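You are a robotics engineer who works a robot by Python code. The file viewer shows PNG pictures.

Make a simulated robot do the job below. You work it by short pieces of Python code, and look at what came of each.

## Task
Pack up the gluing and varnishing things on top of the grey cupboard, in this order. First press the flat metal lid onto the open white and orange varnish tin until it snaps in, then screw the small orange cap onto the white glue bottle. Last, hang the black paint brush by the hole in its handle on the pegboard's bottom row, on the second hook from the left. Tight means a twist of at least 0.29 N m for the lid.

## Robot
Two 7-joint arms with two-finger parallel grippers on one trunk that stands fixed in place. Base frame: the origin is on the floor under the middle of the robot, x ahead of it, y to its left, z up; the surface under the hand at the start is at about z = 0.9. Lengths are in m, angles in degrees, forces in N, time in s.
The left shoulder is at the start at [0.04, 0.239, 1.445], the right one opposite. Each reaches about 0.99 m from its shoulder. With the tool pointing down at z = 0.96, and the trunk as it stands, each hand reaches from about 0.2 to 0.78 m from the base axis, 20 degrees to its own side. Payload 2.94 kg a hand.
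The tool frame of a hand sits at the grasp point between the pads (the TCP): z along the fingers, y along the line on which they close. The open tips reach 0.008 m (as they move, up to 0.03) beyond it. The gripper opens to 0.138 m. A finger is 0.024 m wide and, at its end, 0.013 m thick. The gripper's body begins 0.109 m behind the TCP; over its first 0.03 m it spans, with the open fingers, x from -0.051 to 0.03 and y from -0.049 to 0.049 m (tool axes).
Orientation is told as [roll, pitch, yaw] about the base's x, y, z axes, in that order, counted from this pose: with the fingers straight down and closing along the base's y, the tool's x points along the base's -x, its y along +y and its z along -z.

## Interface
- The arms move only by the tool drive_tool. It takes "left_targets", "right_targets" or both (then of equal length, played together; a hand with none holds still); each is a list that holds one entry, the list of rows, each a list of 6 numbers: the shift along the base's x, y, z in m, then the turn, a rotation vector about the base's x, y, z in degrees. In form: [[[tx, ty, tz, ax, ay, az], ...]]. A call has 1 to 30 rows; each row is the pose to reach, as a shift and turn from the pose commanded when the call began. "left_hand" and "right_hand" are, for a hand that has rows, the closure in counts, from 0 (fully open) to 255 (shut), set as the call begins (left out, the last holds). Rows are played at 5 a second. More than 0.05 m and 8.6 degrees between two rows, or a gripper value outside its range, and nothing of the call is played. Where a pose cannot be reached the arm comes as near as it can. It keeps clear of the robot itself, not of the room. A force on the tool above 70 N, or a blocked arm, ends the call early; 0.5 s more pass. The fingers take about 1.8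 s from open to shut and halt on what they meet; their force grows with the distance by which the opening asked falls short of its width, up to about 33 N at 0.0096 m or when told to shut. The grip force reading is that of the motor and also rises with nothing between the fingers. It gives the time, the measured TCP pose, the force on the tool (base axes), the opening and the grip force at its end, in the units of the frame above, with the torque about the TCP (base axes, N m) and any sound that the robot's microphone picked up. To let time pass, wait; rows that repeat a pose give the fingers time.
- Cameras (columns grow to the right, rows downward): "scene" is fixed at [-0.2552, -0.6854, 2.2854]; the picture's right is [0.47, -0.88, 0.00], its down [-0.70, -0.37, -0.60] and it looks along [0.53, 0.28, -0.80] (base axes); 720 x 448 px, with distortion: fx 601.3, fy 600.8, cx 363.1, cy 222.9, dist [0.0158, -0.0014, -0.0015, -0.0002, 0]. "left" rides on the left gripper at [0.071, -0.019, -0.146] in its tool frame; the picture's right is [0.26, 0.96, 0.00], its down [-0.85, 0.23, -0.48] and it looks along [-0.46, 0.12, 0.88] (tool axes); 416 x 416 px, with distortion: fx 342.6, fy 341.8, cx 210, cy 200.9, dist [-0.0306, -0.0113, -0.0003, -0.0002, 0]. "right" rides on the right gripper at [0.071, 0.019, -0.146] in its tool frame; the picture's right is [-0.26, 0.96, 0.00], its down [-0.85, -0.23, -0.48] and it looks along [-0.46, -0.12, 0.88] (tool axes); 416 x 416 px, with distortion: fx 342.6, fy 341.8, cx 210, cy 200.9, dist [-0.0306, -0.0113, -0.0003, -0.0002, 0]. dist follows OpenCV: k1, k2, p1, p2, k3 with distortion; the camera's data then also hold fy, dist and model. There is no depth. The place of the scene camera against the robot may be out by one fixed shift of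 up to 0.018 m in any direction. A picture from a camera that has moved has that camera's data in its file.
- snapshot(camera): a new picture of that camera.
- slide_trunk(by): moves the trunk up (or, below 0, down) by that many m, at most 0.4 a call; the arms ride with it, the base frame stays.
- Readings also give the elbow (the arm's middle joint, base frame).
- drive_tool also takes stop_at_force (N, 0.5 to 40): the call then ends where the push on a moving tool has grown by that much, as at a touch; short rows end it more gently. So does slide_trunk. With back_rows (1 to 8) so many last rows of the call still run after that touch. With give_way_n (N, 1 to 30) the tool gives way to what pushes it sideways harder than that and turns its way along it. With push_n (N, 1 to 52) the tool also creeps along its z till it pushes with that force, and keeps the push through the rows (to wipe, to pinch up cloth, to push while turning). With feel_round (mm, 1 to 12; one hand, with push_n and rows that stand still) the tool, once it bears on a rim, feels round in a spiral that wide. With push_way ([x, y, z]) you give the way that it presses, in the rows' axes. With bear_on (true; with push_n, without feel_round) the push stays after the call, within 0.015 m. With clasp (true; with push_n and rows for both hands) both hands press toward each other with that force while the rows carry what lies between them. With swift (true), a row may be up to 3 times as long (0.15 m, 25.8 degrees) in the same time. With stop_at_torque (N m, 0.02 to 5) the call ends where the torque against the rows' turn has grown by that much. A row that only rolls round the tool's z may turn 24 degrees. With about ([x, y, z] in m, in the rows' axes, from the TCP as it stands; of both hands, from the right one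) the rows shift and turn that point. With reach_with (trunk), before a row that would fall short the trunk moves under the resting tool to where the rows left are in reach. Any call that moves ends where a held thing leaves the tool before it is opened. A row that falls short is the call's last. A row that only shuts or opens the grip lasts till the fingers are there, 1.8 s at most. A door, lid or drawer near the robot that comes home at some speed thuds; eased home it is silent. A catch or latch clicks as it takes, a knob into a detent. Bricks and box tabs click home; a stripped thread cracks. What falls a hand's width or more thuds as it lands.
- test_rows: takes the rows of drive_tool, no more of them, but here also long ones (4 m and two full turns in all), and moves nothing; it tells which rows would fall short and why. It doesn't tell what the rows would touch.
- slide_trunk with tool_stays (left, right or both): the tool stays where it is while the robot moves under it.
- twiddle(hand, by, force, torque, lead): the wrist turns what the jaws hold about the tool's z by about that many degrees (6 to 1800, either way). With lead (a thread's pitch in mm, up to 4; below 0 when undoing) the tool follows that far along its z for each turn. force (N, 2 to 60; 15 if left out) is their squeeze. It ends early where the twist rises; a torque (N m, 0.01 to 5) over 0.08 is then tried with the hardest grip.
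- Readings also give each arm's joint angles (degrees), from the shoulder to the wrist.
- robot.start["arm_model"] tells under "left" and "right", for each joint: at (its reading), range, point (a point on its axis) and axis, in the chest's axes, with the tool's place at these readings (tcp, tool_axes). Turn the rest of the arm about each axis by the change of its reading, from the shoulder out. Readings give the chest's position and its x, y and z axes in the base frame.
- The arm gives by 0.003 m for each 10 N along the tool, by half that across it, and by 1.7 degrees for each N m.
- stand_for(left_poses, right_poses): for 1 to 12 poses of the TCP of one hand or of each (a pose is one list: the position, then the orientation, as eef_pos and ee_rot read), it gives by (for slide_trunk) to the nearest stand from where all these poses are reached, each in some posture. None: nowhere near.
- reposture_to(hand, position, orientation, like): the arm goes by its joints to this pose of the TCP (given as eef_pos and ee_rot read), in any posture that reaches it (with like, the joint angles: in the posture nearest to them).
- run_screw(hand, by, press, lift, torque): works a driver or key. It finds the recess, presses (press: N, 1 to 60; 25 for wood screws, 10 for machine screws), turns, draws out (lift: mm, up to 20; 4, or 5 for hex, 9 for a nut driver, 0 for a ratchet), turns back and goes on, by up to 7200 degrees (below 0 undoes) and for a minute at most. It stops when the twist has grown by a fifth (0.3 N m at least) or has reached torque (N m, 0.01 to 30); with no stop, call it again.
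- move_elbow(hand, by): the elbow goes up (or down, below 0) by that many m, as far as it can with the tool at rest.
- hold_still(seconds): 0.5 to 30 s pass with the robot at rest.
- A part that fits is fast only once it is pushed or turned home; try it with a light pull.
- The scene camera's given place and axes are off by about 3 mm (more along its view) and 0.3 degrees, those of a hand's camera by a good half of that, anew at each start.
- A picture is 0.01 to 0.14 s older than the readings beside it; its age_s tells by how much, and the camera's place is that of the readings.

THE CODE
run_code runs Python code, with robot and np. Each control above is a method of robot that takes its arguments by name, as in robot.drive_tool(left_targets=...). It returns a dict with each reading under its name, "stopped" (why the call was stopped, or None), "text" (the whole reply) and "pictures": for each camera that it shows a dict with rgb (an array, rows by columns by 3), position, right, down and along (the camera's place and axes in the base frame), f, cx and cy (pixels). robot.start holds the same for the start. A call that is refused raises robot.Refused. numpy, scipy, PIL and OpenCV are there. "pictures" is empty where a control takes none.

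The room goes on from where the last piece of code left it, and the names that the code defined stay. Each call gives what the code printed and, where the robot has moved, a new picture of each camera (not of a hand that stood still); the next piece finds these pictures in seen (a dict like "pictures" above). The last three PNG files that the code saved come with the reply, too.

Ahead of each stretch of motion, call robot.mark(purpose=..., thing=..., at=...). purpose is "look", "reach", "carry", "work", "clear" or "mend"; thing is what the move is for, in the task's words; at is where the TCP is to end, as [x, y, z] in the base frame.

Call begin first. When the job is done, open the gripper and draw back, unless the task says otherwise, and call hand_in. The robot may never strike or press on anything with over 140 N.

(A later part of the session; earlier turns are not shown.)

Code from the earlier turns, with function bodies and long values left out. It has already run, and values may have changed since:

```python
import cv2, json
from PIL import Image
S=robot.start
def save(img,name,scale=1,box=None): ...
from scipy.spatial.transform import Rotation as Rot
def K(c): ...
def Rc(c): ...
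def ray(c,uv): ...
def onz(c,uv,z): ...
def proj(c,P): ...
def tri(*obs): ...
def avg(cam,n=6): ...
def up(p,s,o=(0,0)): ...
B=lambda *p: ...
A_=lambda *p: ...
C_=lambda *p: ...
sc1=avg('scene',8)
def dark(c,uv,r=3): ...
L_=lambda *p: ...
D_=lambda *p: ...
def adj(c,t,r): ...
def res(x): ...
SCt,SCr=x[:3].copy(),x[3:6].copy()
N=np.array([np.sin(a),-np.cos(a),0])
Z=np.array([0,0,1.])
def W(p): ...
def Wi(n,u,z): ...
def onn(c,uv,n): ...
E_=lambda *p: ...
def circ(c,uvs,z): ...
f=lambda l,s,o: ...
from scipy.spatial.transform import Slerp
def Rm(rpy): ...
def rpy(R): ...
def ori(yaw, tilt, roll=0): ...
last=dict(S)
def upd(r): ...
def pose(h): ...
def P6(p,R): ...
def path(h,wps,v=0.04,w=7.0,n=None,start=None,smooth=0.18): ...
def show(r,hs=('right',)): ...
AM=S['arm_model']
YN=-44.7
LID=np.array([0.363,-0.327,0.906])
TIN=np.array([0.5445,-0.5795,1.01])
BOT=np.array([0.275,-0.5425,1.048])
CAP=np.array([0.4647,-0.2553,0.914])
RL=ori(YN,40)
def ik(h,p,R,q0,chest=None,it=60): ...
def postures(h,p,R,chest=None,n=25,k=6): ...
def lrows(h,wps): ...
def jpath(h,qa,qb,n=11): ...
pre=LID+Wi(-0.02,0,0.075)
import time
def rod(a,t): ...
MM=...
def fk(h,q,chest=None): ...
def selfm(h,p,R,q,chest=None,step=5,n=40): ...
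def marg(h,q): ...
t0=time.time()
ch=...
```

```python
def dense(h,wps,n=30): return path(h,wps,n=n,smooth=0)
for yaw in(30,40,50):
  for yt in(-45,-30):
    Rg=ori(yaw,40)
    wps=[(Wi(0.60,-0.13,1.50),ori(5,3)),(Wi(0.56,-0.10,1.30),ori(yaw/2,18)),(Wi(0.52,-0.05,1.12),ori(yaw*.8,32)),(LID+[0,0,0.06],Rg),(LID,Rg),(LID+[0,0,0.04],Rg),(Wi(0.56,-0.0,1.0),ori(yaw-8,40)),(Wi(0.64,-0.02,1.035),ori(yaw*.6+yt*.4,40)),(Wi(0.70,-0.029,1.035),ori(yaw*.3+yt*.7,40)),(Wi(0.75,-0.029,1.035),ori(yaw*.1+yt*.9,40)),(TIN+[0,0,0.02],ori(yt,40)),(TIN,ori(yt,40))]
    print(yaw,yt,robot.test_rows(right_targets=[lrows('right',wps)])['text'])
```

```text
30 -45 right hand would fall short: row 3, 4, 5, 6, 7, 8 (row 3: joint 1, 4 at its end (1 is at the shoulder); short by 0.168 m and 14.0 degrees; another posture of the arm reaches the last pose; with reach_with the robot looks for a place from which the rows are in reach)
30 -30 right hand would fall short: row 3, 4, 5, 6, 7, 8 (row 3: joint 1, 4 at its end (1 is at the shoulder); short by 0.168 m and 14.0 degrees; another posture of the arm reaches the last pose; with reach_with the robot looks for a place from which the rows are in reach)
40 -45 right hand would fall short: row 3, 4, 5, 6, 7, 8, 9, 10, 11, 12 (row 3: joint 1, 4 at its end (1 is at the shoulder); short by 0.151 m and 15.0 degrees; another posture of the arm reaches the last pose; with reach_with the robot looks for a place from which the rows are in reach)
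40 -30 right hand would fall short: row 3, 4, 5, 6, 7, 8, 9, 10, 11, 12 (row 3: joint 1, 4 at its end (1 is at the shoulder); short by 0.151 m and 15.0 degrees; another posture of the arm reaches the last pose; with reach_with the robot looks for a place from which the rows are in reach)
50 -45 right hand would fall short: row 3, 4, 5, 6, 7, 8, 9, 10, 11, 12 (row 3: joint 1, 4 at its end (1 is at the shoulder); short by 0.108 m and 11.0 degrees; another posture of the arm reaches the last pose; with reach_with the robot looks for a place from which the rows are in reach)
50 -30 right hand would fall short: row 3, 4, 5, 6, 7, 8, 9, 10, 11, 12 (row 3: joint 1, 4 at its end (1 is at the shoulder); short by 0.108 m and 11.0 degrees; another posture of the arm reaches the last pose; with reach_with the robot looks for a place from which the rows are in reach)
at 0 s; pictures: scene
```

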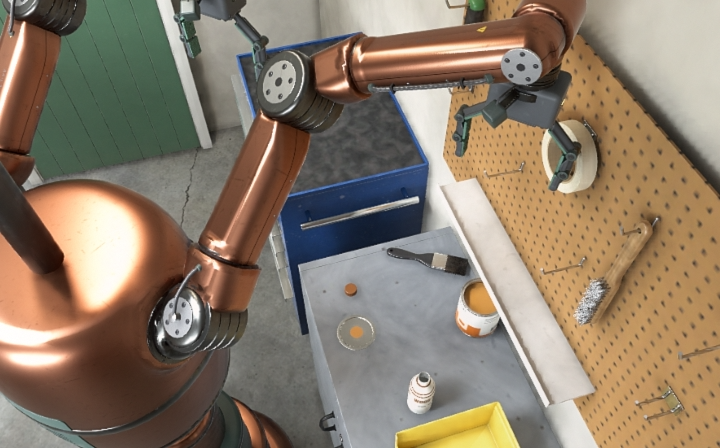

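```python
from scipy.optimize import minimize
qS=np.array(S['right_joint angles']); qS[5]=115
pS,RS=pose('right')
pre=LID+Wi(-0.035,0,0.10)
QF=selfm('right',pre,RL,[-20,10,-35,131,-40,-95,65]); print([ (q.round(0),round(marg('right',q))) for q in QF[::3]])
def track(h,q,p0,Ra,p1,R1,n=5,chest=None):
    sl=Slerp([0,1],Rot.from_matrix([Ra,R1])); et=0
    for s in np.linspace(0,1,n+1)[1:]:
        q,e=ik(h,p0+s*(p1-p0),sl(s).as_matrix(),q,chest,6); et+=e
    return q,et
def jstat(h,qa,qb,n=11):
    F=[fk(h,qa+s*(qb-qa)) for s in np.linspace(0,1,n)]; P=np.array([f[0] for f in F]); d=P[-1]-P[0]
    t=np.clip((P-P[0])@d/(d@d),0,1); off=np.linalg.norm(P-P[0]-t[:,None]*d,axis=1).max()
    L=np.linalg.norm(np.diff(P,axis=0),axis=1).sum(); rot=sum(np.arccos(np.clip((np.trace(F[i][1].T@F[i+1][1])-1)/2,-1,1)) for i in range(n-1))
    return L,rot,off,(P@N).max(),P
qf=max(QF,key=lambda q:marg('right',q))
def cost(x,pr=False):
    p1=Wi(*x[:3]); R1=Rot.from_rotvec(x[3:6]).as_matrix()@RS
    qm,e=track('right',qS,pS,RS,p1,R1); L,rot,off,nm,P=jstat('right',qm,qf)
    dl=np.linalg.norm(P-np.array([0.431,-0.034,1.65]),axis=1).min()
    c=np.linalg.norm(p1-pS)+L+0.08*(rot+np.linalg.norm(x[3:6]))+20*max(0,e-0.003)+8*max(0,off-0.14)+10*max(0,nm-0.58)+10*max(0,0.3-dl)+0.02*max(0,6-marg('right',qm))
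    if pr: print(x,qm.round(0),'L %.2f rot %.0f off %.2f n %.2f dl %.2f c %.2f'%(L,np.degrees(rot),off,nm,dl,c)); return qm
    return c
rg=np.random.default_rng(1); best=[]
t0=time.time()
while time.time()-t0<40:
    x0=np.r_[0.55,-0.1,1.45,0,0,0]+rg.normal(size=6)*[.05,.12,.12,.6,.6,.6]
    o=minimize(cost,x0,method='Nelder-Mead',options=dict(maxfev=500,initial_simplex=np.vstack([x0,x0+np.diag([.05,.08,.08,.4,.4,.4])]))); best.append((o.fun,o.x))
best.sort(key=lambda a:a[0])
for c,x in best[:6]: cost(x,True)
qm=cost(best[0][1],True); jpath('right',qm,qf)
```

```text
[(array([  -1.,   40.,  -55.,  140.,  -20., -114.,   97.]), 1), (array([  -6.,   33.,  -49.,  138.,  -25., -112.,   88.]), 3), (array([ -10.,   26.,  -43.,  137.,  -30., -108.,   79.]), 7), (array([ -14.,   18.,  -38.,  136.,  -35., -104.,   71.]), 8), (array([-18.,  10., -33., 135., -40., -99.,  62.]), 9), (array([-21.,   1., -29., 134., -44., -93.,  54.]), 10), (array([-24.,  -8., -25., 133., -47., -87.,  46.]), 11), (array([-27., -18., -21., 133., -50., -80.,  38.]), 5)]
[ 0.5524 -0.2011  1.3215 -2.5612  1.6229  0.8145] [-35.  12.  13. 129.  33.  55. 122.] L 0.55 rot 165 off 0.14 n 0.58 dl 0.58 c 1.35
[ 0.5255  0.2503  1.1831 -2.3766  1.7067  1.1439] [  3.  -8. -22.  88.  33.  66.  76.] L 0.56 rot 165 off 0.14 n 0.53 dl 0.48 c 1.62
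[ 0.5582  0.3276  1.244  -2.2686 -0.841   1.2767] [  1.  -7. -13. 115.  67.  13. 144.] L 0.53 rot 213 off 0.13 n 0.56 dl 0.46 c 1.62
[ 0.5556  0.2398  1.3308 -2.3676  1.8098  0.9944] [  7. -15. -12. 104.  23.  47.  74.] L 0.58 rot 161 off 0.16 n 0.56 dl 0.39 c 1.65
[ 0.4379  0.2194  1.1667 -2.4187  1.7664  0.9477] [ -5.  -9. -28.  86.  22.  78.  78.] L 0.56 rot 165 off 0.14 n 0.47 dl 0.48 c 1.66
[ 0.5264  0.1975  1.2701 -2.2829  2.103   0.4853] [  9. -17.   2.  83.  -3.  76.  90.] L 0.55 rot 161 off 0.16 n 0.55 dl 0.44 c 1.67
[ 0.5524 -0.2011  1.3215 -2.5612  1.6229  0.8145] [-35.  12.  13. 129.  33.  55. 122.] L 0.55 rot 165 off 0.14 n 0.58 dl 0.58 c 1.35
  0.0 tcpW [ 0.55 -0.2   1.32] base [ 0.25 -0.53  1.32] off 0.00 wrist [ 0.43 -0.23  1.1 ] elbow [ 0.09 -0.36  1.1 ]
  0.1 tcpW [ 0.57 -0.13  1.29] base [ 0.32 -0.49  1.29] off 0.05 wrist [ 0.42 -0.2   1.1 ] elbow [ 0.09 -0.34  1.09]
  0.2 tcpW [ 0.58 -0.06  1.25] base [ 0.37 -0.45  1.25] off 0.10 wrist [ 0.4  -0.17  1.1 ] elbow [ 0.08 -0.32  1.09]
  0.3 tcpW [ 0.58 -0.    1.2 ] base [ 0.41 -0.41  1.2 ] off 0.12 wrist [ 0.39 -0.15  1.1 ] elbow [ 0.08 -0.31  1.08]
  0.4 tcpW [0.58 0.04 1.16] base [ 0.44 -0.38  1.16] off 0.14 wrist [ 0.38 -0.12  1.11] elbow [ 0.07 -0.29  1.08]
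  0.5 tcpW [0.57 0.07 1.11] base [ 0.45 -0.35  1.11] off 0.14 wrist [ 0.37 -0.09  1.12] elbow [ 0.07 -0.27  1.07]
  0.6 tcpW [0.55 0.08 1.07] base [ 0.45 -0.33  1.07] off 0.12 wrist [ 0.35 -0.07  1.13] elbow [ 0.06 -0.25  1.07]
  0.7 tcpW [0.53 0.08 1.04] base [ 0.44 -0.32  1.04] off 0.10 wrist [ 0.34 -0.04  1.15] elbow [ 0.05 -0.23  1.07]
  0.8 tcpW [0.51 0.07 1.02] base [ 0.41 -0.31  1.02] off 0.08 wrist [ 0.32 -0.02  1.16] elbow [ 0.05 -0.22  1.07]
  0.9 tcpW [0.49 0.05 1.01] base [ 0.38 -0.31  1.01] off 0.04 wrist [0.31 0.   1.18] elbow [ 0.04 -0.2   1.07]
  1.0 tcpW [0.45 0.02 1.01] base [ 0.34 -0.3   1.01] off 0.00 wrist [0.29 0.02 1.2 ] elbow [ 0.04 -0.18  1.07]
at 0 s; pictures: none, as the robot has not moved
```

```python
lim=np.array(AM['right']['range'])
LH=np.array([[0.431,-0.034,1.6],[0.431,-0.034,1.72],[0.431,-0.034,1.84]])
def cost2(x,qf,pr=False):
    Q=[qS]+list(x.reshape(-1,7))+[qf]; c=0; info=[]
    for a,b in zip(Q[:-1],Q[1:]):
        L,rot,off,nm,P=jstat('right',a,b,7); dl=np.linalg.norm(P[:,None]-LH,axis=2).min()
        nn=P@N; c+=L+0.12*rot+8*max(0,off-0.13)+10*max(0,nn[1:].max()-0.68)+10*max(0,0.25-dl)+10*max(0,0.38-nn.min())+0.0005*np.linalg.norm(b-a)+10*max(0,1.0-P[:,2].min()); info.append((round(L,2),round(np.degrees(rot)),round(off,2)))
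    if pr: print(round(c,2),x.round(0),[tuple(map(float,i)) for i in info])
    return c
qf=ik('right',pre,RL,[-20,8,-33,131,-40,-95,62])[0]; qf2=ik('right',pre,RL,[70,48,-112,133,-145,100,-20])[0]
R2={}
for nm,qe in(('a',qf),('b',qf2)):
    best=[];t0=time.time()
    while time.time()-t0<20:
        x0=np.clip((qS+qe)/2+rg.normal(size=7)*45,lim[:,0]+8,lim[:,1]-8)
        o=minimize(cost2,x0,args=(qe,),method='Powell',bounds=list(zip(lim[:,0]+8,lim[:,1]-8)),options=dict(maxfev=1200,xtol=.5,ftol=1e-3)); best.append((o.fun,o.x))
    best.sort(key=lambda a:a[0]); R2[nm]=best
    for c,x in best[:4]: cost2(x,qe,True)
x=R2['a'][0][1]; jpath('right',qS,x,6); jpath('right',x,qf,6)
```

```text
1.96 [-37. -15.  43. 127. -41.  33.  82.] [(0.58, 260.0, 0.13), (0.47, 84.0, 0.13)]
1.98 [-31. -15.  48. 127. -45.  28.  87.] [(0.57, 261.0, 0.13), (0.5, 85.0, 0.13)]
1.99 [ 12. -10.  39.  75. -47.  90.  53.] [(0.61, 211.0, 0.11), (0.48, 128.0, 0.13)]
2.0 [-39. -15.  36. 120. -32.  40.  76.] [(0.59, 255.0, 0.13), (0.43, 82.0, 0.13)]
2.92 [ 17.  27.   8.  59. -80. 107. -83.] [(1.1, 207.0, 0.16), (0.38, 140.0, 0.14)]
2.96 [ 33.  39.   4.  38. -77. 107. -88.] [(1.14, 219.0, 0.18), (0.39, 140.0, 0.13)]
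2.98 [ 18.  45.   6.  49. -64. 107. -82.] [(1.04, 214.0, 0.19), (0.39, 151.0, 0.13)]
3.0 [ 23.  48.   3.  48. -59. 107. -78.] [(1.03, 210.0, 0.19), (0.42, 153.0, 0.13)]
  0.0 tcpW [ 0.7  -0.11  1.6 ] base [ 0.42 -0.57  1.6 ] off 0.00 wrist [ 0.7  -0.11  1.85] elbow [0.42 0.04 1.69]
  0.2 tcpW [ 0.67 -0.25  1.47] base [ 0.3  -0.65  1.47] off 0.09 wrist [ 0.77 -0.06  1.62] elbow [0.49 0.1  1.49]
  0.4 tcpW [ 0.61 -0.3   1.48] base [ 0.22 -0.64  1.48] off 0.14 wrist [ 0.75 -0.1   1.4 ] elbow [0.47 0.07 1.26]
  0.6 tcpW [ 0.6  -0.25  1.47] base [ 0.25 -0.6   1.47] off 0.09 wrist [ 0.65 -0.17  1.23] elbow [ 0.35 -0.03  1.09]
  0.8 tcpW [ 0.6  -0.21  1.37] base [ 0.28 -0.57  1.37] off 0.01 wrist [ 0.49 -0.26  1.14] elbow [ 0.18 -0.15  1.04]
  1.0 tcpW [ 0.55 -0.24  1.23] base [ 0.22 -0.56  1.23] off 0.00 wrist [ 0.32 -0.33  1.14] elbow [-0.01 -0.23  1.1 ]
  0.0 tcpW [ 0.55 -0.24  1.23] base [ 0.22 -0.56  1.23] off 0.00 wrist [ 0.32 -0.33  1.14] elbow [-0.01 -0.23  1.1 ]
  0.2 tcpW [ 0.61 -0.19  1.19] base [ 0.3  -0.56  1.19] off 0.08 wrist [ 0.36 -0.24  1.14] elbow [ 0.02 -0.24  1.08]
  0.4 tcpW [ 0.63 -0.11  1.14] base [ 0.37 -0.53  1.14] off 0.12 wrist [ 0.38 -0.16  1.15] elbow [ 0.05 -0.24  1.07]
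  0.6 tcpW [ 0.61 -0.04  1.09] base [ 0.4  -0.46  1.09] off 0.13 wrist [ 0.37 -0.08  1.17] elbow [ 0.08 -0.25  1.06]
  0.8 tcpW [0.54 0.01 1.04] base [ 0.39 -0.37  1.04] off 0.08 wrist [ 0.34 -0.02  1.19] elbow [ 0.11 -0.25  1.05]
  1.0 tcpW [0.45 0.02 1.01] base [ 0.34 -0.3   1.01] off 0.00 wrist [0.29 0.02 1.2 ] elbow [ 0.14 -0.25  1.05]
at 0 s; pictures: none, as the robot has not moved
```

```python
def bestq(h,p,R,seeds,ch):
    qs=[]
    for s in seeds: qs+=selfm(h,p,R,s,ch)
    qs=[q for q in qs if q[5]>0]
    if not qs: return 'none'
    q=max(qs,key=lambda q:marg(h,q)); J=fk(h,q,ch)[2]; return 'm %.0f %s elb %s wr %s'%(marg(h,q),q.round(0),W(J[3]).round(2),W(J[5]).round(2))
sd=[[120,10,120,125,90,80,0],[120,10,120,125,90,80,100],[120,10,100,110,60,100,-90]]
sdl=[list(S['left_joint angles']),[90,-5,-80,70,-100,40,0],[90,-5,-80,70,-100,40,-140]]
for dz in(-0.2,-0.3):
    ch=np.array(S['chest position'])+[0,0,dz]; print('dz',dz)
    for yaw in(90,110,135): print(' lid',yaw,bestq('right',LID,ori(yaw,38),sd,ch))
    for yaw in(-45,-30): print(' tin',yaw,bestq('right',TIN,ori(yaw,38),sd,ch))
    print(' cap',bestq('right',CAP,ori(0,0),sd,ch)); print(' bot',bestq('right',BOT+[0,0,.02],ori(0,0),sd,ch))
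    for yaw,tilt in((-75,70),(-90,70),(-100,70)): print(' Lbot',yaw,bestq('left',np.array([.275,-.5425,.985]),ori(yaw,tilt),sdl,ch))
    BG=np.array([0.637,-0.35,0.925])
    for t in(10,25):
        for roll in(0,180):
            print(' brushR',t,roll,bestq('right',BG,ori(-76,t,roll),sd,ch)); print(' brushL',t,roll,bestq('left',BG,ori(-76,t,roll),sdl,ch))
    for t in(35,70):
        for roll in(0,180):
            print(' hangR',t,roll,bestq('right',Wi(0.72,0.01,1.39),ori(YN,t,roll),sd,ch)); print(' hangL',t,roll,bestq('left',Wi(0.72,0.01,1.39),ori(YN,t,roll),sdl,ch))
```

```text
dz -0.2
 lid 90 m 13 [102.   5. 134. 130.  86. 101. -24.] elb [0.41 0.17 1.27] wr [ 0.6  -0.09  1.11]
 lid 110 m 15 [102.   2. 132. 123.  76. 100. -33.] elb [0.4  0.18 1.26] wr [ 0.63 -0.04  1.11]
 lid 135 m 17 [102.  -3. 130. 116.  67.  97. -44.] elb [0.37 0.19 1.26] wr [0.65 0.02 1.11]
 tin -45 m 19 [104.  -4. 125. 122. 129.  56. 111.] elb [0.36 0.2  1.27] wr [ 0.64 -0.03  1.21]
 tin -30 m 21 [102.   1. 125. 123. 133.  67.  93.] elb [0.39 0.18 1.27] wr [ 0.64 -0.07  1.21]
 cap none
 bot m 14 [156.  41. 122. 130.  30.  37.  92.] elb [ 0.35 -0.09  1.58] wr [ 0.58 -0.19  1.33]
 Lbot -75 m 2 [  78.  -19.  -72.   75. -162.   39. -126.] elb [0.21 0.24 1.1 ] wr [ 0.37 -0.07  1.07]
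 Lbot -90 m 8 [  93.  -15.  -83.   67. -136.   13. -134.] elb [0.23 0.26 1.18] wr [ 0.41 -0.02  1.07]
 Lbot -100 none
 brushR 10 0 m 11 [ 112.   -7.  136.   93.   76.   59. -161.] elb [0.32 0.21 1.3 ] wr [0.66 0.22 1.18]
 brushL 10 0 none
 brushR 10 180 m 14 [110.  -9. 132.  93.  79.  62.  18.] elb [0.32 0.21 1.29] wr [0.66 0.22 1.18]
 brushL 10 180 none
 brushR 25 0 m 9 [ 114.  -14.  138.   97.   70.   45. -153.] elb [0.28 0.22 1.29] wr [0.61 0.26 1.16]
 brushL 25 0 none
 brushR 25 180 m 8 [114. -14. 139.  97.  70.  45.  27.] elb [0.28 0.22 1.3 ] wr [0.61 0.26 1.16]
 brushL 25 180 none
 hangR 35 0 m 25 [144.   2. 106. 105.  62.  68. 145.] elb [0.24 0.12 1.51] wr [0.57 0.01 1.6 ]
 hangL 35 0 none
 hangR 35 180 m 25 [144.   2. 106. 105.  62.  68. -35.] elb [0.24 0.12 1.51] wr [0.57 0.01 1.6 ]
 hangL 35 180 none
 hangR 70 0 m 12 [ 78.   3.  45. 132. 129. 103. 141.] elb [0.42 0.15 1.15] wr [0.48 0.01 1.48]
 hangL 70 0 m 19 [ 142.   -4.  -96.   36.  -72.   35. -138.] elb [0.17 0.18 1.45] wr [0.48 0.01 1.48]
 hangR 70 180 m 12 [ 79.   2.  46. 132. 128. 102. -39.] elb [0.42 0.16 1.16] wr [0.48 0.01 1.48]
 hangL 70 180 m 19 [142.  -4. -95.  36. -74.  36.  43.] elb [0.17 0.18 1.45] wr [0.48 0.01 1.48]
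dz -0.3
 lid 90 m 12 [124.  17. 135. 132.  67.  88. -16.] elb [0.4  0.11 1.33] wr [ 0.6  -0.09  1.11]
 lid 110 m 17 [117.   8. 130. 125.  61.  98. -28.] elb [0.39 0.16 1.27] wr [ 0.63 -0.04  1.11]
 lid 135 m 17 [117.   3. 130. 117.  53.  96. -41.] elb [0.36 0.18 1.26] wr [0.65 0.02 1.11]
 tin -45 m 21 [120.   2. 125. 123. 112.  50. 112.] elb [0.35 0.17 1.28] wr [ 0.64 -0.03  1.21]
 tin -30 m 22 [ 88.  -1.  94. 122. 126.  92. 110.] elb [0.41 0.17 1.09] wr [ 0.64 -0.07  1.21]
 cap m 3 [136. -20. 143. 129.  78.  71. 108.] elb [0.17 0.21 1.28] wr [0.51 0.15 1.17]
 bot m 19 [151.  26. 110. 125.  35.  60.  84.] elb [ 0.32 -0.    1.48] wr [ 0.58 -0.19  1.33]
 Lbot -75 m 10 [ 119.  -13.  -81.   79. -150.   34.  -89.] elb [0.23 0.21 1.23] wr [ 0.37 -0.07  1.07]
 Lbot -90 m 14 [ 114.   -9.  -84.   72. -134.   11. -114.] elb [0.23 0.25 1.21] wr [ 0.41 -0.02  1.07]
 Lbot -100 none
 brushR 10 0 m 13 [ 120.   -5.  133.   93.   67.   66. -159.] elb [0.31 0.2  1.26] wr [0.66 0.22 1.18]
 brushL 10 0 none
 brushR 10 180 m 16 [119.  -6. 131.  93.  69.  68.  20.] elb [0.31 0.2  1.25] wr [0.66 0.22 1.18]
 brushL 10 180 none
 brushR 25 0 m 11 [ 123.  -12.  135.   97.   62.   53. -152.] elb [0.26 0.21 1.25] wr [0.61 0.26 1.16]
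 brushL 25 0 none
 brushR 25 180 m 11 [123. -12. 135.  97.  62.  53.  28.] elb [0.26 0.21 1.25] wr [0.61 0.26 1.16]
 brushL 25 180 none
 hangR 35 0 m 25 [137.   7.  87.  87.  67.  89. 147.] elb [0.3  0.12 1.4 ] wr [0.57 0.01 1.6 ]
 hangL 35 0 none
 hangR 35 180 m 29 [141.   8.  92.  87.  63.  85. -31.] elb [0.28 0.11 1.41] wr [0.57 0.01 1.6 ]
 hangL 35 180 none
 hangR 70 0 m 22 [100.  -1.  54. 121. 114.  92. 135.] elb [0.37 0.19 1.19] wr [0.48 0.01 1.48]
 hangL 70 0 none
 hangR 70 180 m 22 [100.  -1.  54. 121. 114.  92. -45.] elb [0.37 0.19 1.19] wr [0.48 0.01 1.48]
 hangL 70 180 m 7 [ 147.  -14. -138.    9.   -4.   44.   13.] elb [0.18 0.13 1.33] wr [0.48 0.01 1.48]
at 0 s; pictures: none, as the robot has not moved
```

```python
dZ=np.array([0,0,0.3])
def T(h,wps,dz=dZ): print(robot.test_rows(**{h+'_targets':[lrows(h,[(np.array(p)+dz,R) for p,R in wps])]})['text'])
yl=110; yt=-40
seqA=[(Wi(0.60,-0.07,1.25),ori(35,3)),(Wi(0.54,-0.02,1.10),ori(80,22)),(Wi(0.51,0.013,0.99),ori(yl,38)),(LID,ori(yl,38)),(LID+[0,0,0.06],ori(yl,38)),(Wi(0.55,0.07,1.02),ori(70,38)),(Wi(0.66,0.08,1.035),ori(25,38)),(Wi(0.75,0.03,1.035),ori(-15,38)),(TIN+[0,0,.025],ori(yt,38)),(TIN,ori(yt,38)),(TIN+[0,0,.025],ori(yt,38)),(Wi(0.68,0.02,1.04),ori(-20,25)),(Wi(0.56,0.11,1.0),ori(20,5)),(CAP+[0,0,.06],ori(45,0)),(CAP+[0,0,.02],ori(45,0)),(CAP+[0,0,.06],ori(45,0)),(Wi(0.58,0,1.08),ori(90,0)),(BOT+[0,0,.05],ori(135,0)),(BOT+[0,0,.02],ori(135,0))]
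T('right',seqA)
T('right',seqA,np.array([0,0,0.35]))
T('right',seqA,np.array([0,0,0.40]))
save(sc1['rgb'],'a.png',3,(0,150,330,448))
```

```text
every row is in reach
every row is in reach
every row is in reach
at 0 s; pictures: scene, a.png
```

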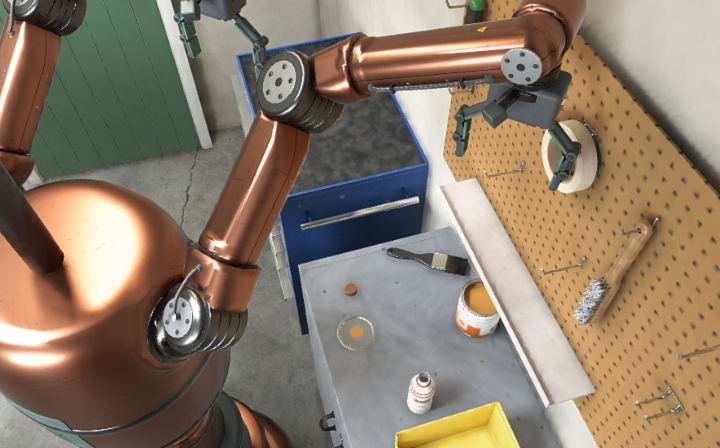

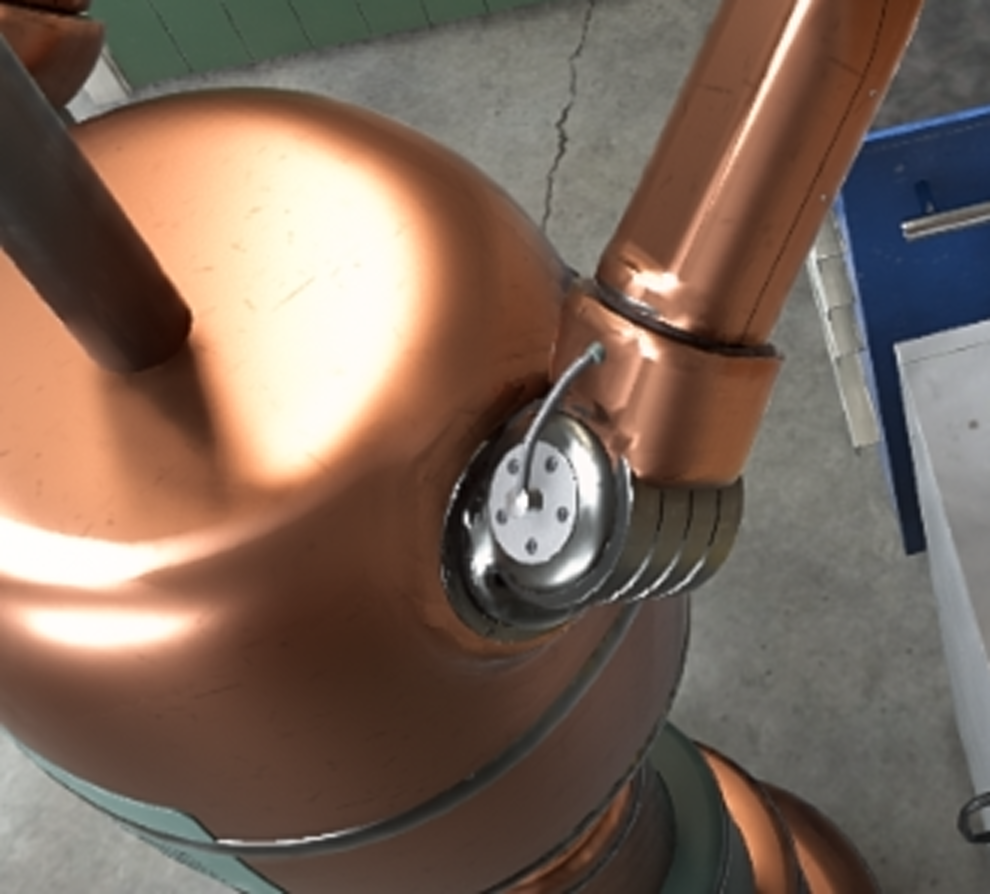

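```python
def T2(wl,wr,dz=dZ):
    print(robot.test_rows(left_targets=[lrows('left',[(np.array(p)+dz,R) for p,R in wl])],right_targets=[lrows('right',[(np.array(p)+dz,R) for p,R in wr])])['text'])
BH=np.array([.275,-.5425,.98])
for d in(0.3,0.36):
  dz=np.array([0,0,d]); pl,Rl=pose('left')
  for yaw,tilt in((-80,70),(-90,70),(-95,80)):
    Rb=ori(yaw,tilt); wr=seqA[:1]+seqA[11:]
    wl=[(pl-dz,Rl)]*len(wr)+[([0.42,-0.12,1.12],ori(-30,25)),([0.36,-0.28,1.03],ori(-65,55)),(BH-0.1*Rb[:,2],Rb),(BH,Rb)]; wr=wr+[wr[-1]]*4
    print(d,yaw,tilt,end=' '); T2(wl,wr,dz)
  for roll in(0,180):
    s=1 if roll else -1
    wr=seqA[:1]+[(BOT+[0,0,.05],ori(30,0)),(Wi(0.6,0.05,1.06),ori(30+s*50,0)),(BG+[0,0,.06],ori(-76,15,roll)),(BG,ori(-76,15,roll)),(Wi(0.56,0.15,1.05),ori(-70,15,roll)),(Wi(0.56,0.05,1.25),ori(-55,30,roll)),(Wi(0.64,0.01,1.39),ori(-45,50,roll)),(Wi(0.69,0.01,1.39),ori(-45,50,roll)),(Wi(0.76,0.01,1.37),ori(-45,80,roll))]
    print(d,'brush',roll,end=' ');T('right',wr,dz)
```

```text
0.3 -80 70 every row is in reach
0.3 -90 70 every row is in reach
0.3 -95 80 every row is in reach
0.3 brush 0 right hand would fall short: row 4, 5, 6, 7 (row 4: the arm would meet the other arm; short by 0.074 m and 22.0 degrees; another posture of the arm reaches the last pose; with reach_with the robot looks for a place from which the rows are in reach)
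0.3 brush 180 right hand would fall short: row 4, 5, 6, 7 (row 4: the arm would meet the other arm; short by 0.012 m and 2.0 degrees; another posture of the arm reaches the last pose; with reach_with the robot looks for a place from which the rows are in reach)
0.36 -80 70 every row is in reach
0.36 -90 70 every row is in reach
0.36 -95 80 every row is in reach
0.36 brush 0 right hand would fall short: row 4, 5, 6, 7 (row 4: the arm would meet the other arm; short by 0.075 m and 23.0 degrees; another posture of the arm reaches the last pose; with reach_with the robot looks for a place from which the rows are in reach)
0.36 brush 180 every row is in reach
at 0 s; pictures: scene
```

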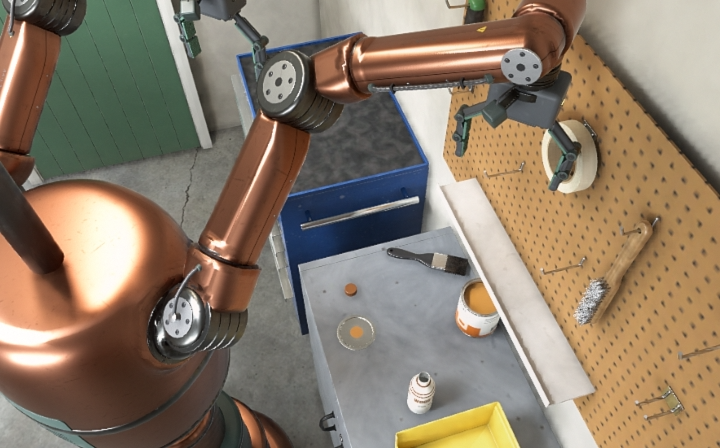

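```python
def hd(yaw): return np.array([np.cos(np.radians(yaw)),np.sin(np.radians(yaw)),0])
def go(h,wps,grip=None,n=None,v=0.04,w=7.0,test=True,smooth=0.18,**kw):
    rows=path(h,wps,v=v,w=w,n=n,smooth=smooth); a={h+'_targets':[rows]}
    if test:
        t=robot.test_rows(**a)['text']
        if 'every row is in reach' not in t: raise RuntimeError(t)
    if grip is not None: a[h+'_hand']=grip
    r=upd(robot.drive_tool(**a,**kw)); show(r,(h,)); return r
pre=LID-0.02*hd(110)+[0,0,0.11]
robot.mark(purpose='reach',thing='flat metal lid',at=[float(v) for v in LID+[0,0,0.016]])
r=go('right',[(Wi(0.62,-0.08,1.55),ori(20,2)),(pre+[0,0,0.33],ori(110,25))],grip=35)
```

```text
t 4.5 stopped None
right [0.3702, -0.3456, 1.347] W [0.5062 0.0147 1.347 ] [-0.1, -25.1, 110.1] F [0.3, -0.4, 0.1] M [0.02, 0.02, -0.02] w 0.1189 0.1 q [146.5, 16.4, 130.7, 121.9, 41.1, 83.9, -7.4] elbowW [0.2991 0.0675 1.7435]
  > right joints allow a turn about the tool's z of: [120.0, -190.0]
at 4 s; pictures: scene, right
```

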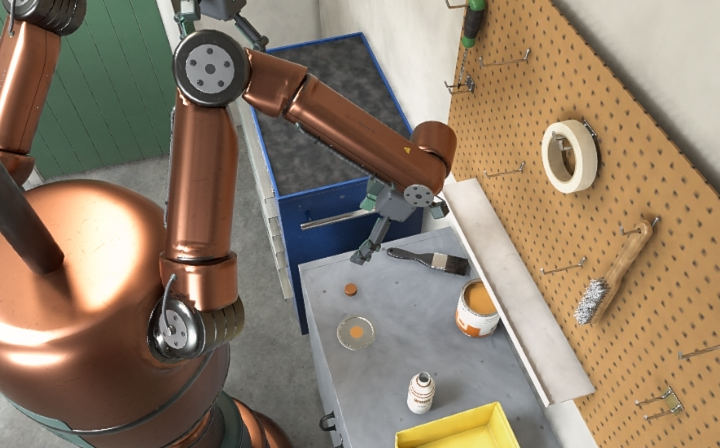

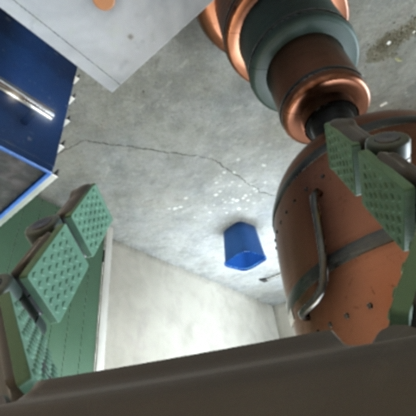

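```python
def scene(n=5): return adj(avg('scene',n),SCt,SCr)
def overlay(c,name,box,s,sets):
    img=cv2.resize(np.ascontiguousarray(c['rgb'][box[1]:box[3],box[0]:box[2]]),None,fx=s,fy=s,interpolation=cv2.INTER_CUBIC)
    for P,col in sets:
        for uv in proj(c,P):
            x,y=(uv[0]-box[0]+.5)*s-.5,(uv[1]-box[1]+.5)*s-.5
            if abs(x)<5000 and abs(y)<5000: cv2.circle(img,(int(round(x)),int(round(y))),2,col,-1)
    Image.fromarray(img).save(name)
def ring(c,r,ax=Z,n=48):
    ax=np.array(ax,float)/np.linalg.norm(ax); e1=np.cross(ax,[1,0.3,0.1]); e1/=np.linalg.norm(e1); e2=np.cross(ax,e1); t=np.linspace(0,2*np.pi,n,endpoint=False)
    return np.array(c)+r*(np.outer(np.cos(t),e1)+np.outer(np.sin(t),e2))
s2=scene(); r2=avg('right',5); pose2=pose('right')
p,R,J,Ax=fk('right',last['right_joint angles']); print(p,last['chest position'],W(J[5]),W(Ax[5]),W(Ax[4]))
overlay(s2,'a.png',(330,90,480,280),6,[(J[5]+np.outer(np.arange(-.1,.101,.01),Ax[5]),(255,0,0)),(J[5]+np.outer(np.arange(-.1,.26,.01),R[:,2]),(0,255,0)),(J[4]+np.outer(np.arange(0,.3,.01),Ax[4]),(0,0,255)),(ring(J[5],.05,J[5]-s2['position']),(255,255,0))])
save(s2['rgb'],'b.png',6,(430,0,620,200))
```

```text
[ 0.3705 -0.3448  1.3469] [0.0031, 0.0006, 1.4115] [ 0.6045 -0.0309  1.5796] [ 0.5275  0.8479 -0.0541] [ 0.7131 -0.4764 -0.5144]
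at 4 s; pictures: a.png, b.png
```

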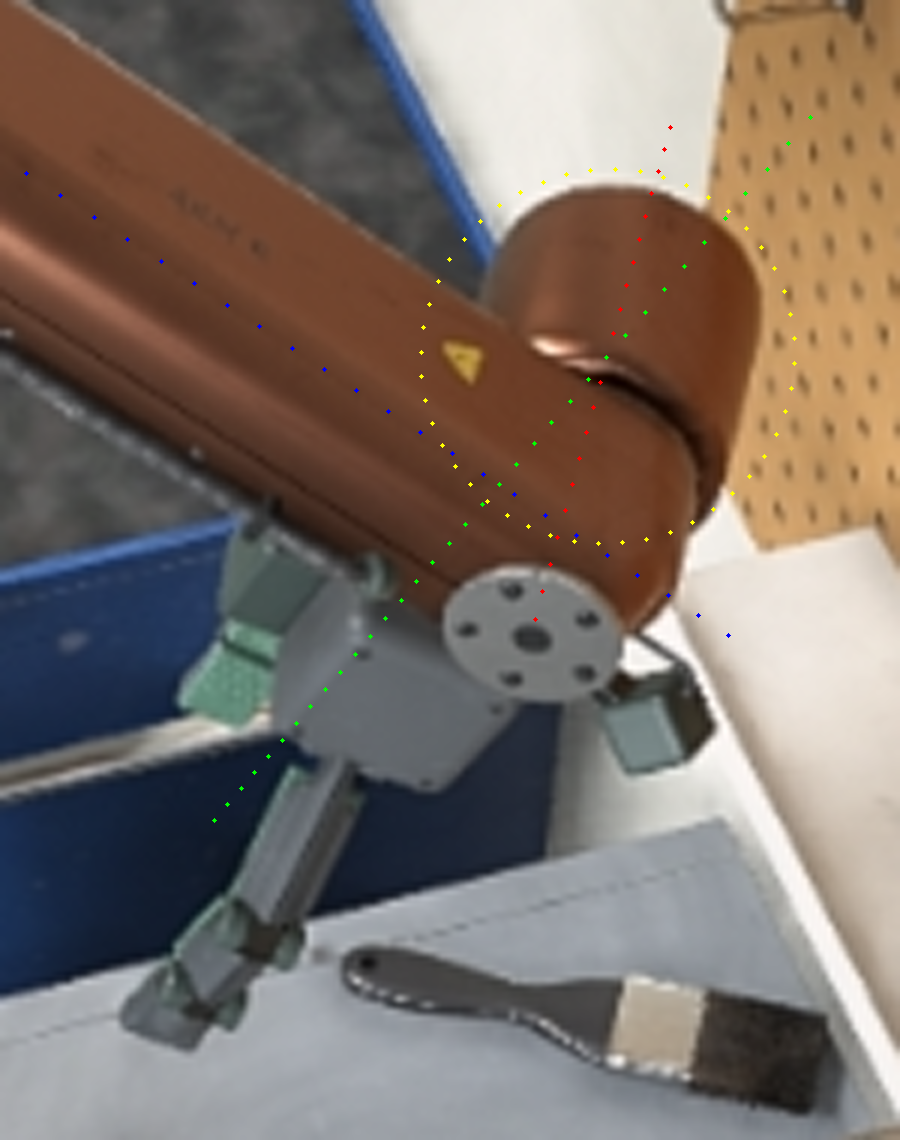

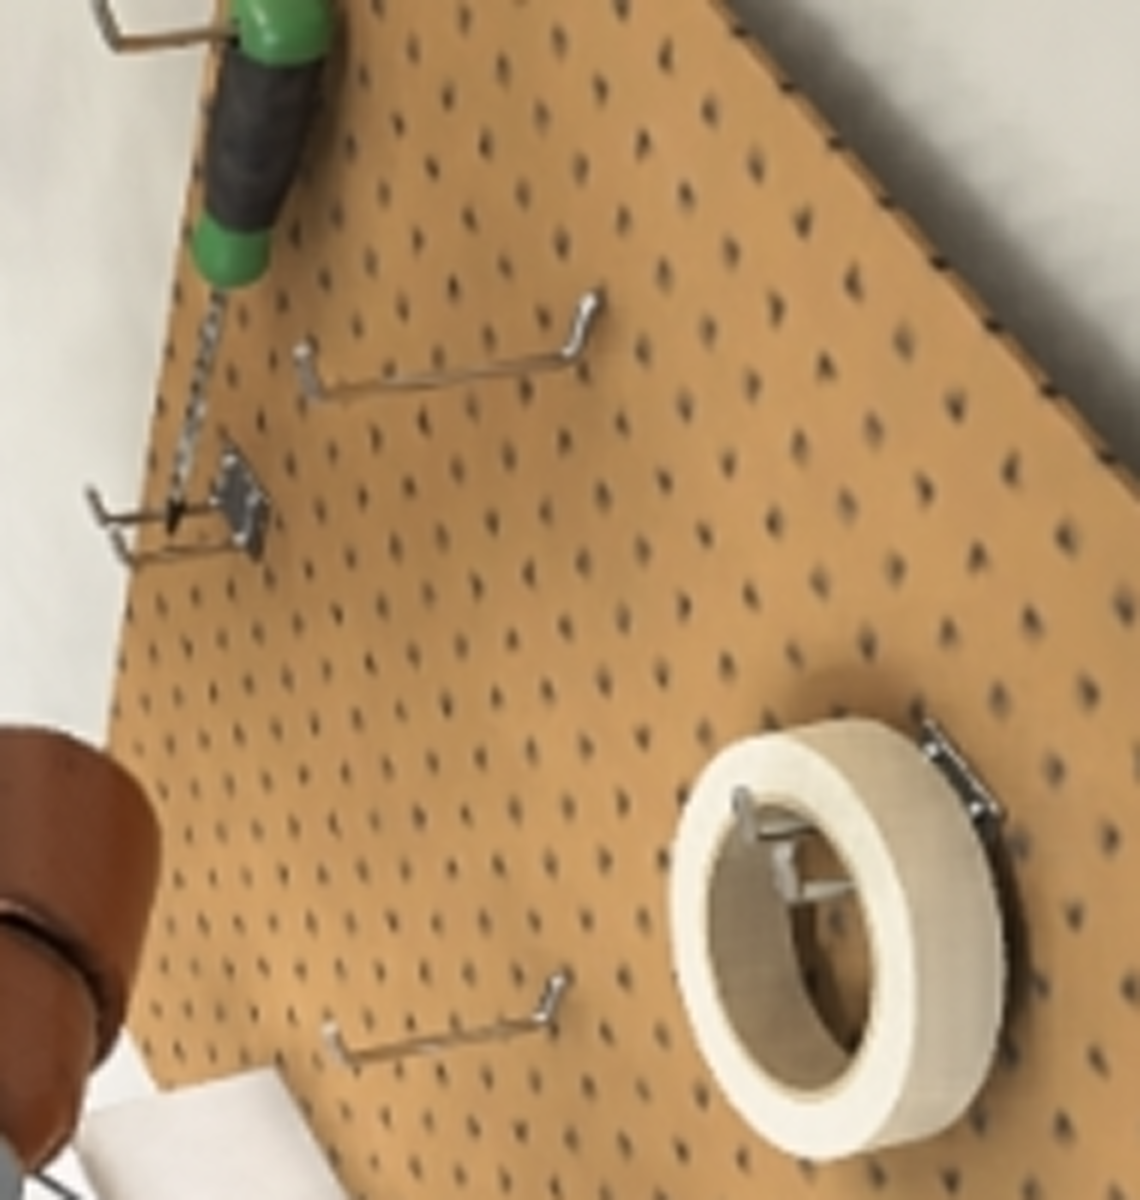

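```python
r=upd(robot.slide_trunk(by=-0.33)); show(r,('right','left')); print(last['chest position'],last['chest axes'])
s3=scene(); r3=avg('right',6); pose3=pose('right')
save(r3['rgb'],'a.png',3)
```

```text
t 9.3 stopped None
right [0.37, -0.3468, 1.0173] W [0.5069 0.0138 1.0173] [-0.1, -25.1, 110.1] F [0.3, 0.3, -0.4] M [-0.02, 0.03, -0.02] w 0.1189 0.0 q [153.1, 11.6, 118.2, 131.0, 40.1, 87.3, -19.1] elbowW [0.3212 0.1362 1.3962]
left [0.431, -0.0335, 1.2578] W [0.3299 0.2794 1.2578] [0.0, 0.0, 0.1] F [-0.3, -0.2, 0.2] M [0.02, -0.02, 0.0] w 0.1383 0.1 q [134.7, 39.5, -66.9, 72.6, -55.4, 115.1, -105.5] elbowW [0.0837 0.4634 1.3515]
[0.0604, -0.0006, 1.0829] [[0.9867, 0.0, -0.1625], [0.0, 1.0, 0.0001], [0.1625, -0.0001, 0.9867]]
at 9 s; pictures: scene, right, left, a.png
```

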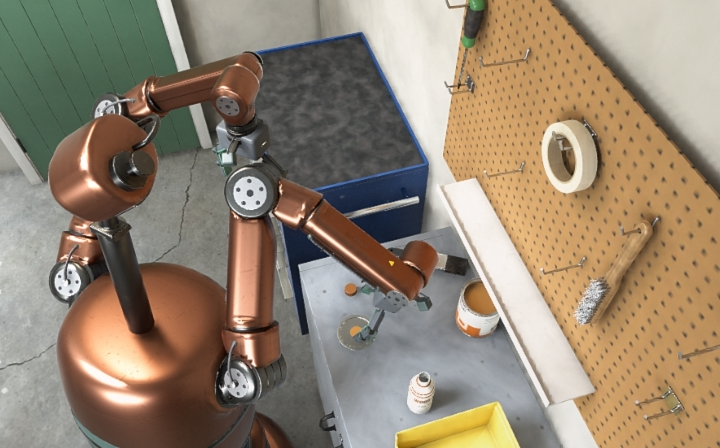

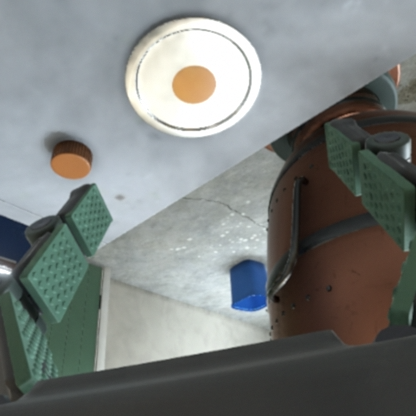

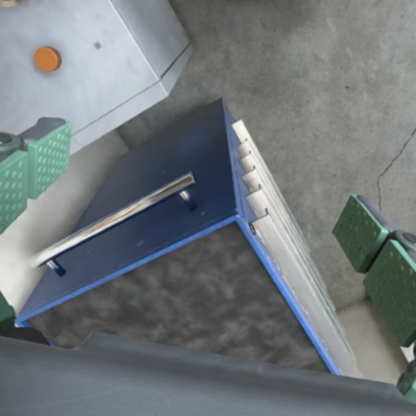

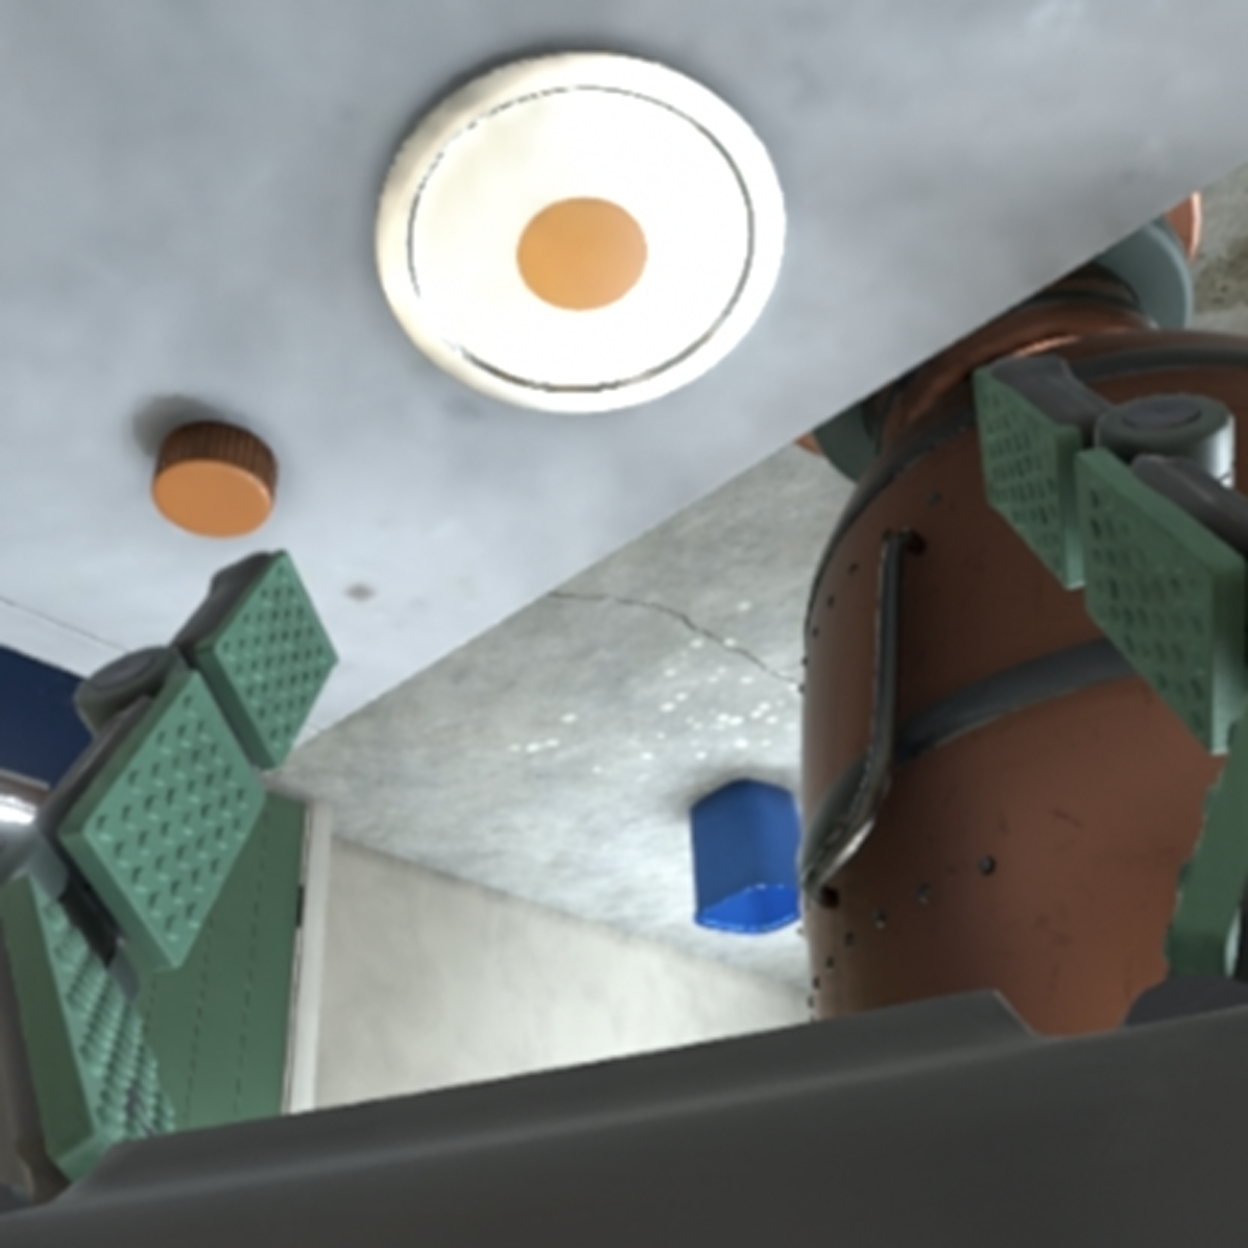

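```python
l3=avg('left',6); posel3=pose('left')
def totool(c,ps):
    p,R=ps; d=dict(c); d['position']=R.T@(np.array(c['position'])-p)
    for k in('right','down','along'): d[k]=R.T@np.array(c[k])
    return d
def onpl(c,uv,nrm,dd):
    o,d=ray(c,uv); nrm=np.array(nrm,float); return o+d*(dd-o@nrm)/(d@nrm)
ct=totool(r3,pose3); print(ct['position'],ct['along'])
for nm,w,l in(('open',0.1383,[(218,586,-1),(277,696,-1),(1053,372,1),(1062,505,1)]),('119',0.1189,[(285,551,-1),(338,658,-1),(974,374,1),(990,502,1),(275,768,-1),(212,650,-1)])):
    for u,v,s in l: print(nm,onpl(ct,C_(u,v),[0,1,0],s*w/2))
save(r3['rgb'],'a.png',8,(115,5,275,150)); save(r3['rgb'],'b.png',10,(35,125,135,265)); save(l3['rgb'],'c.png',8,(0,0,180,110))
```

```text
[ 0.0693  0.0188 -0.1456] [-0.4598 -0.1241  0.8794]
open [ 0.0109 -0.0691  0.0077]
open [-0.0125 -0.0692  0.0082]
open [0.0117 0.0692 0.006 ]
open [-0.0112  0.0692  0.0068]
119 [ 0.0109 -0.0595  0.016 ]
119 [-0.0122 -0.0595  0.0167]
119 [0.0117 0.0595 0.0136]
119 [-0.0107  0.0595  0.0129]
119 [-0.0101 -0.0595 -0.0192]
119 [ 0.0117 -0.0595 -0.0189]
at 9 s; pictures: a.png, b.png, c.png
```

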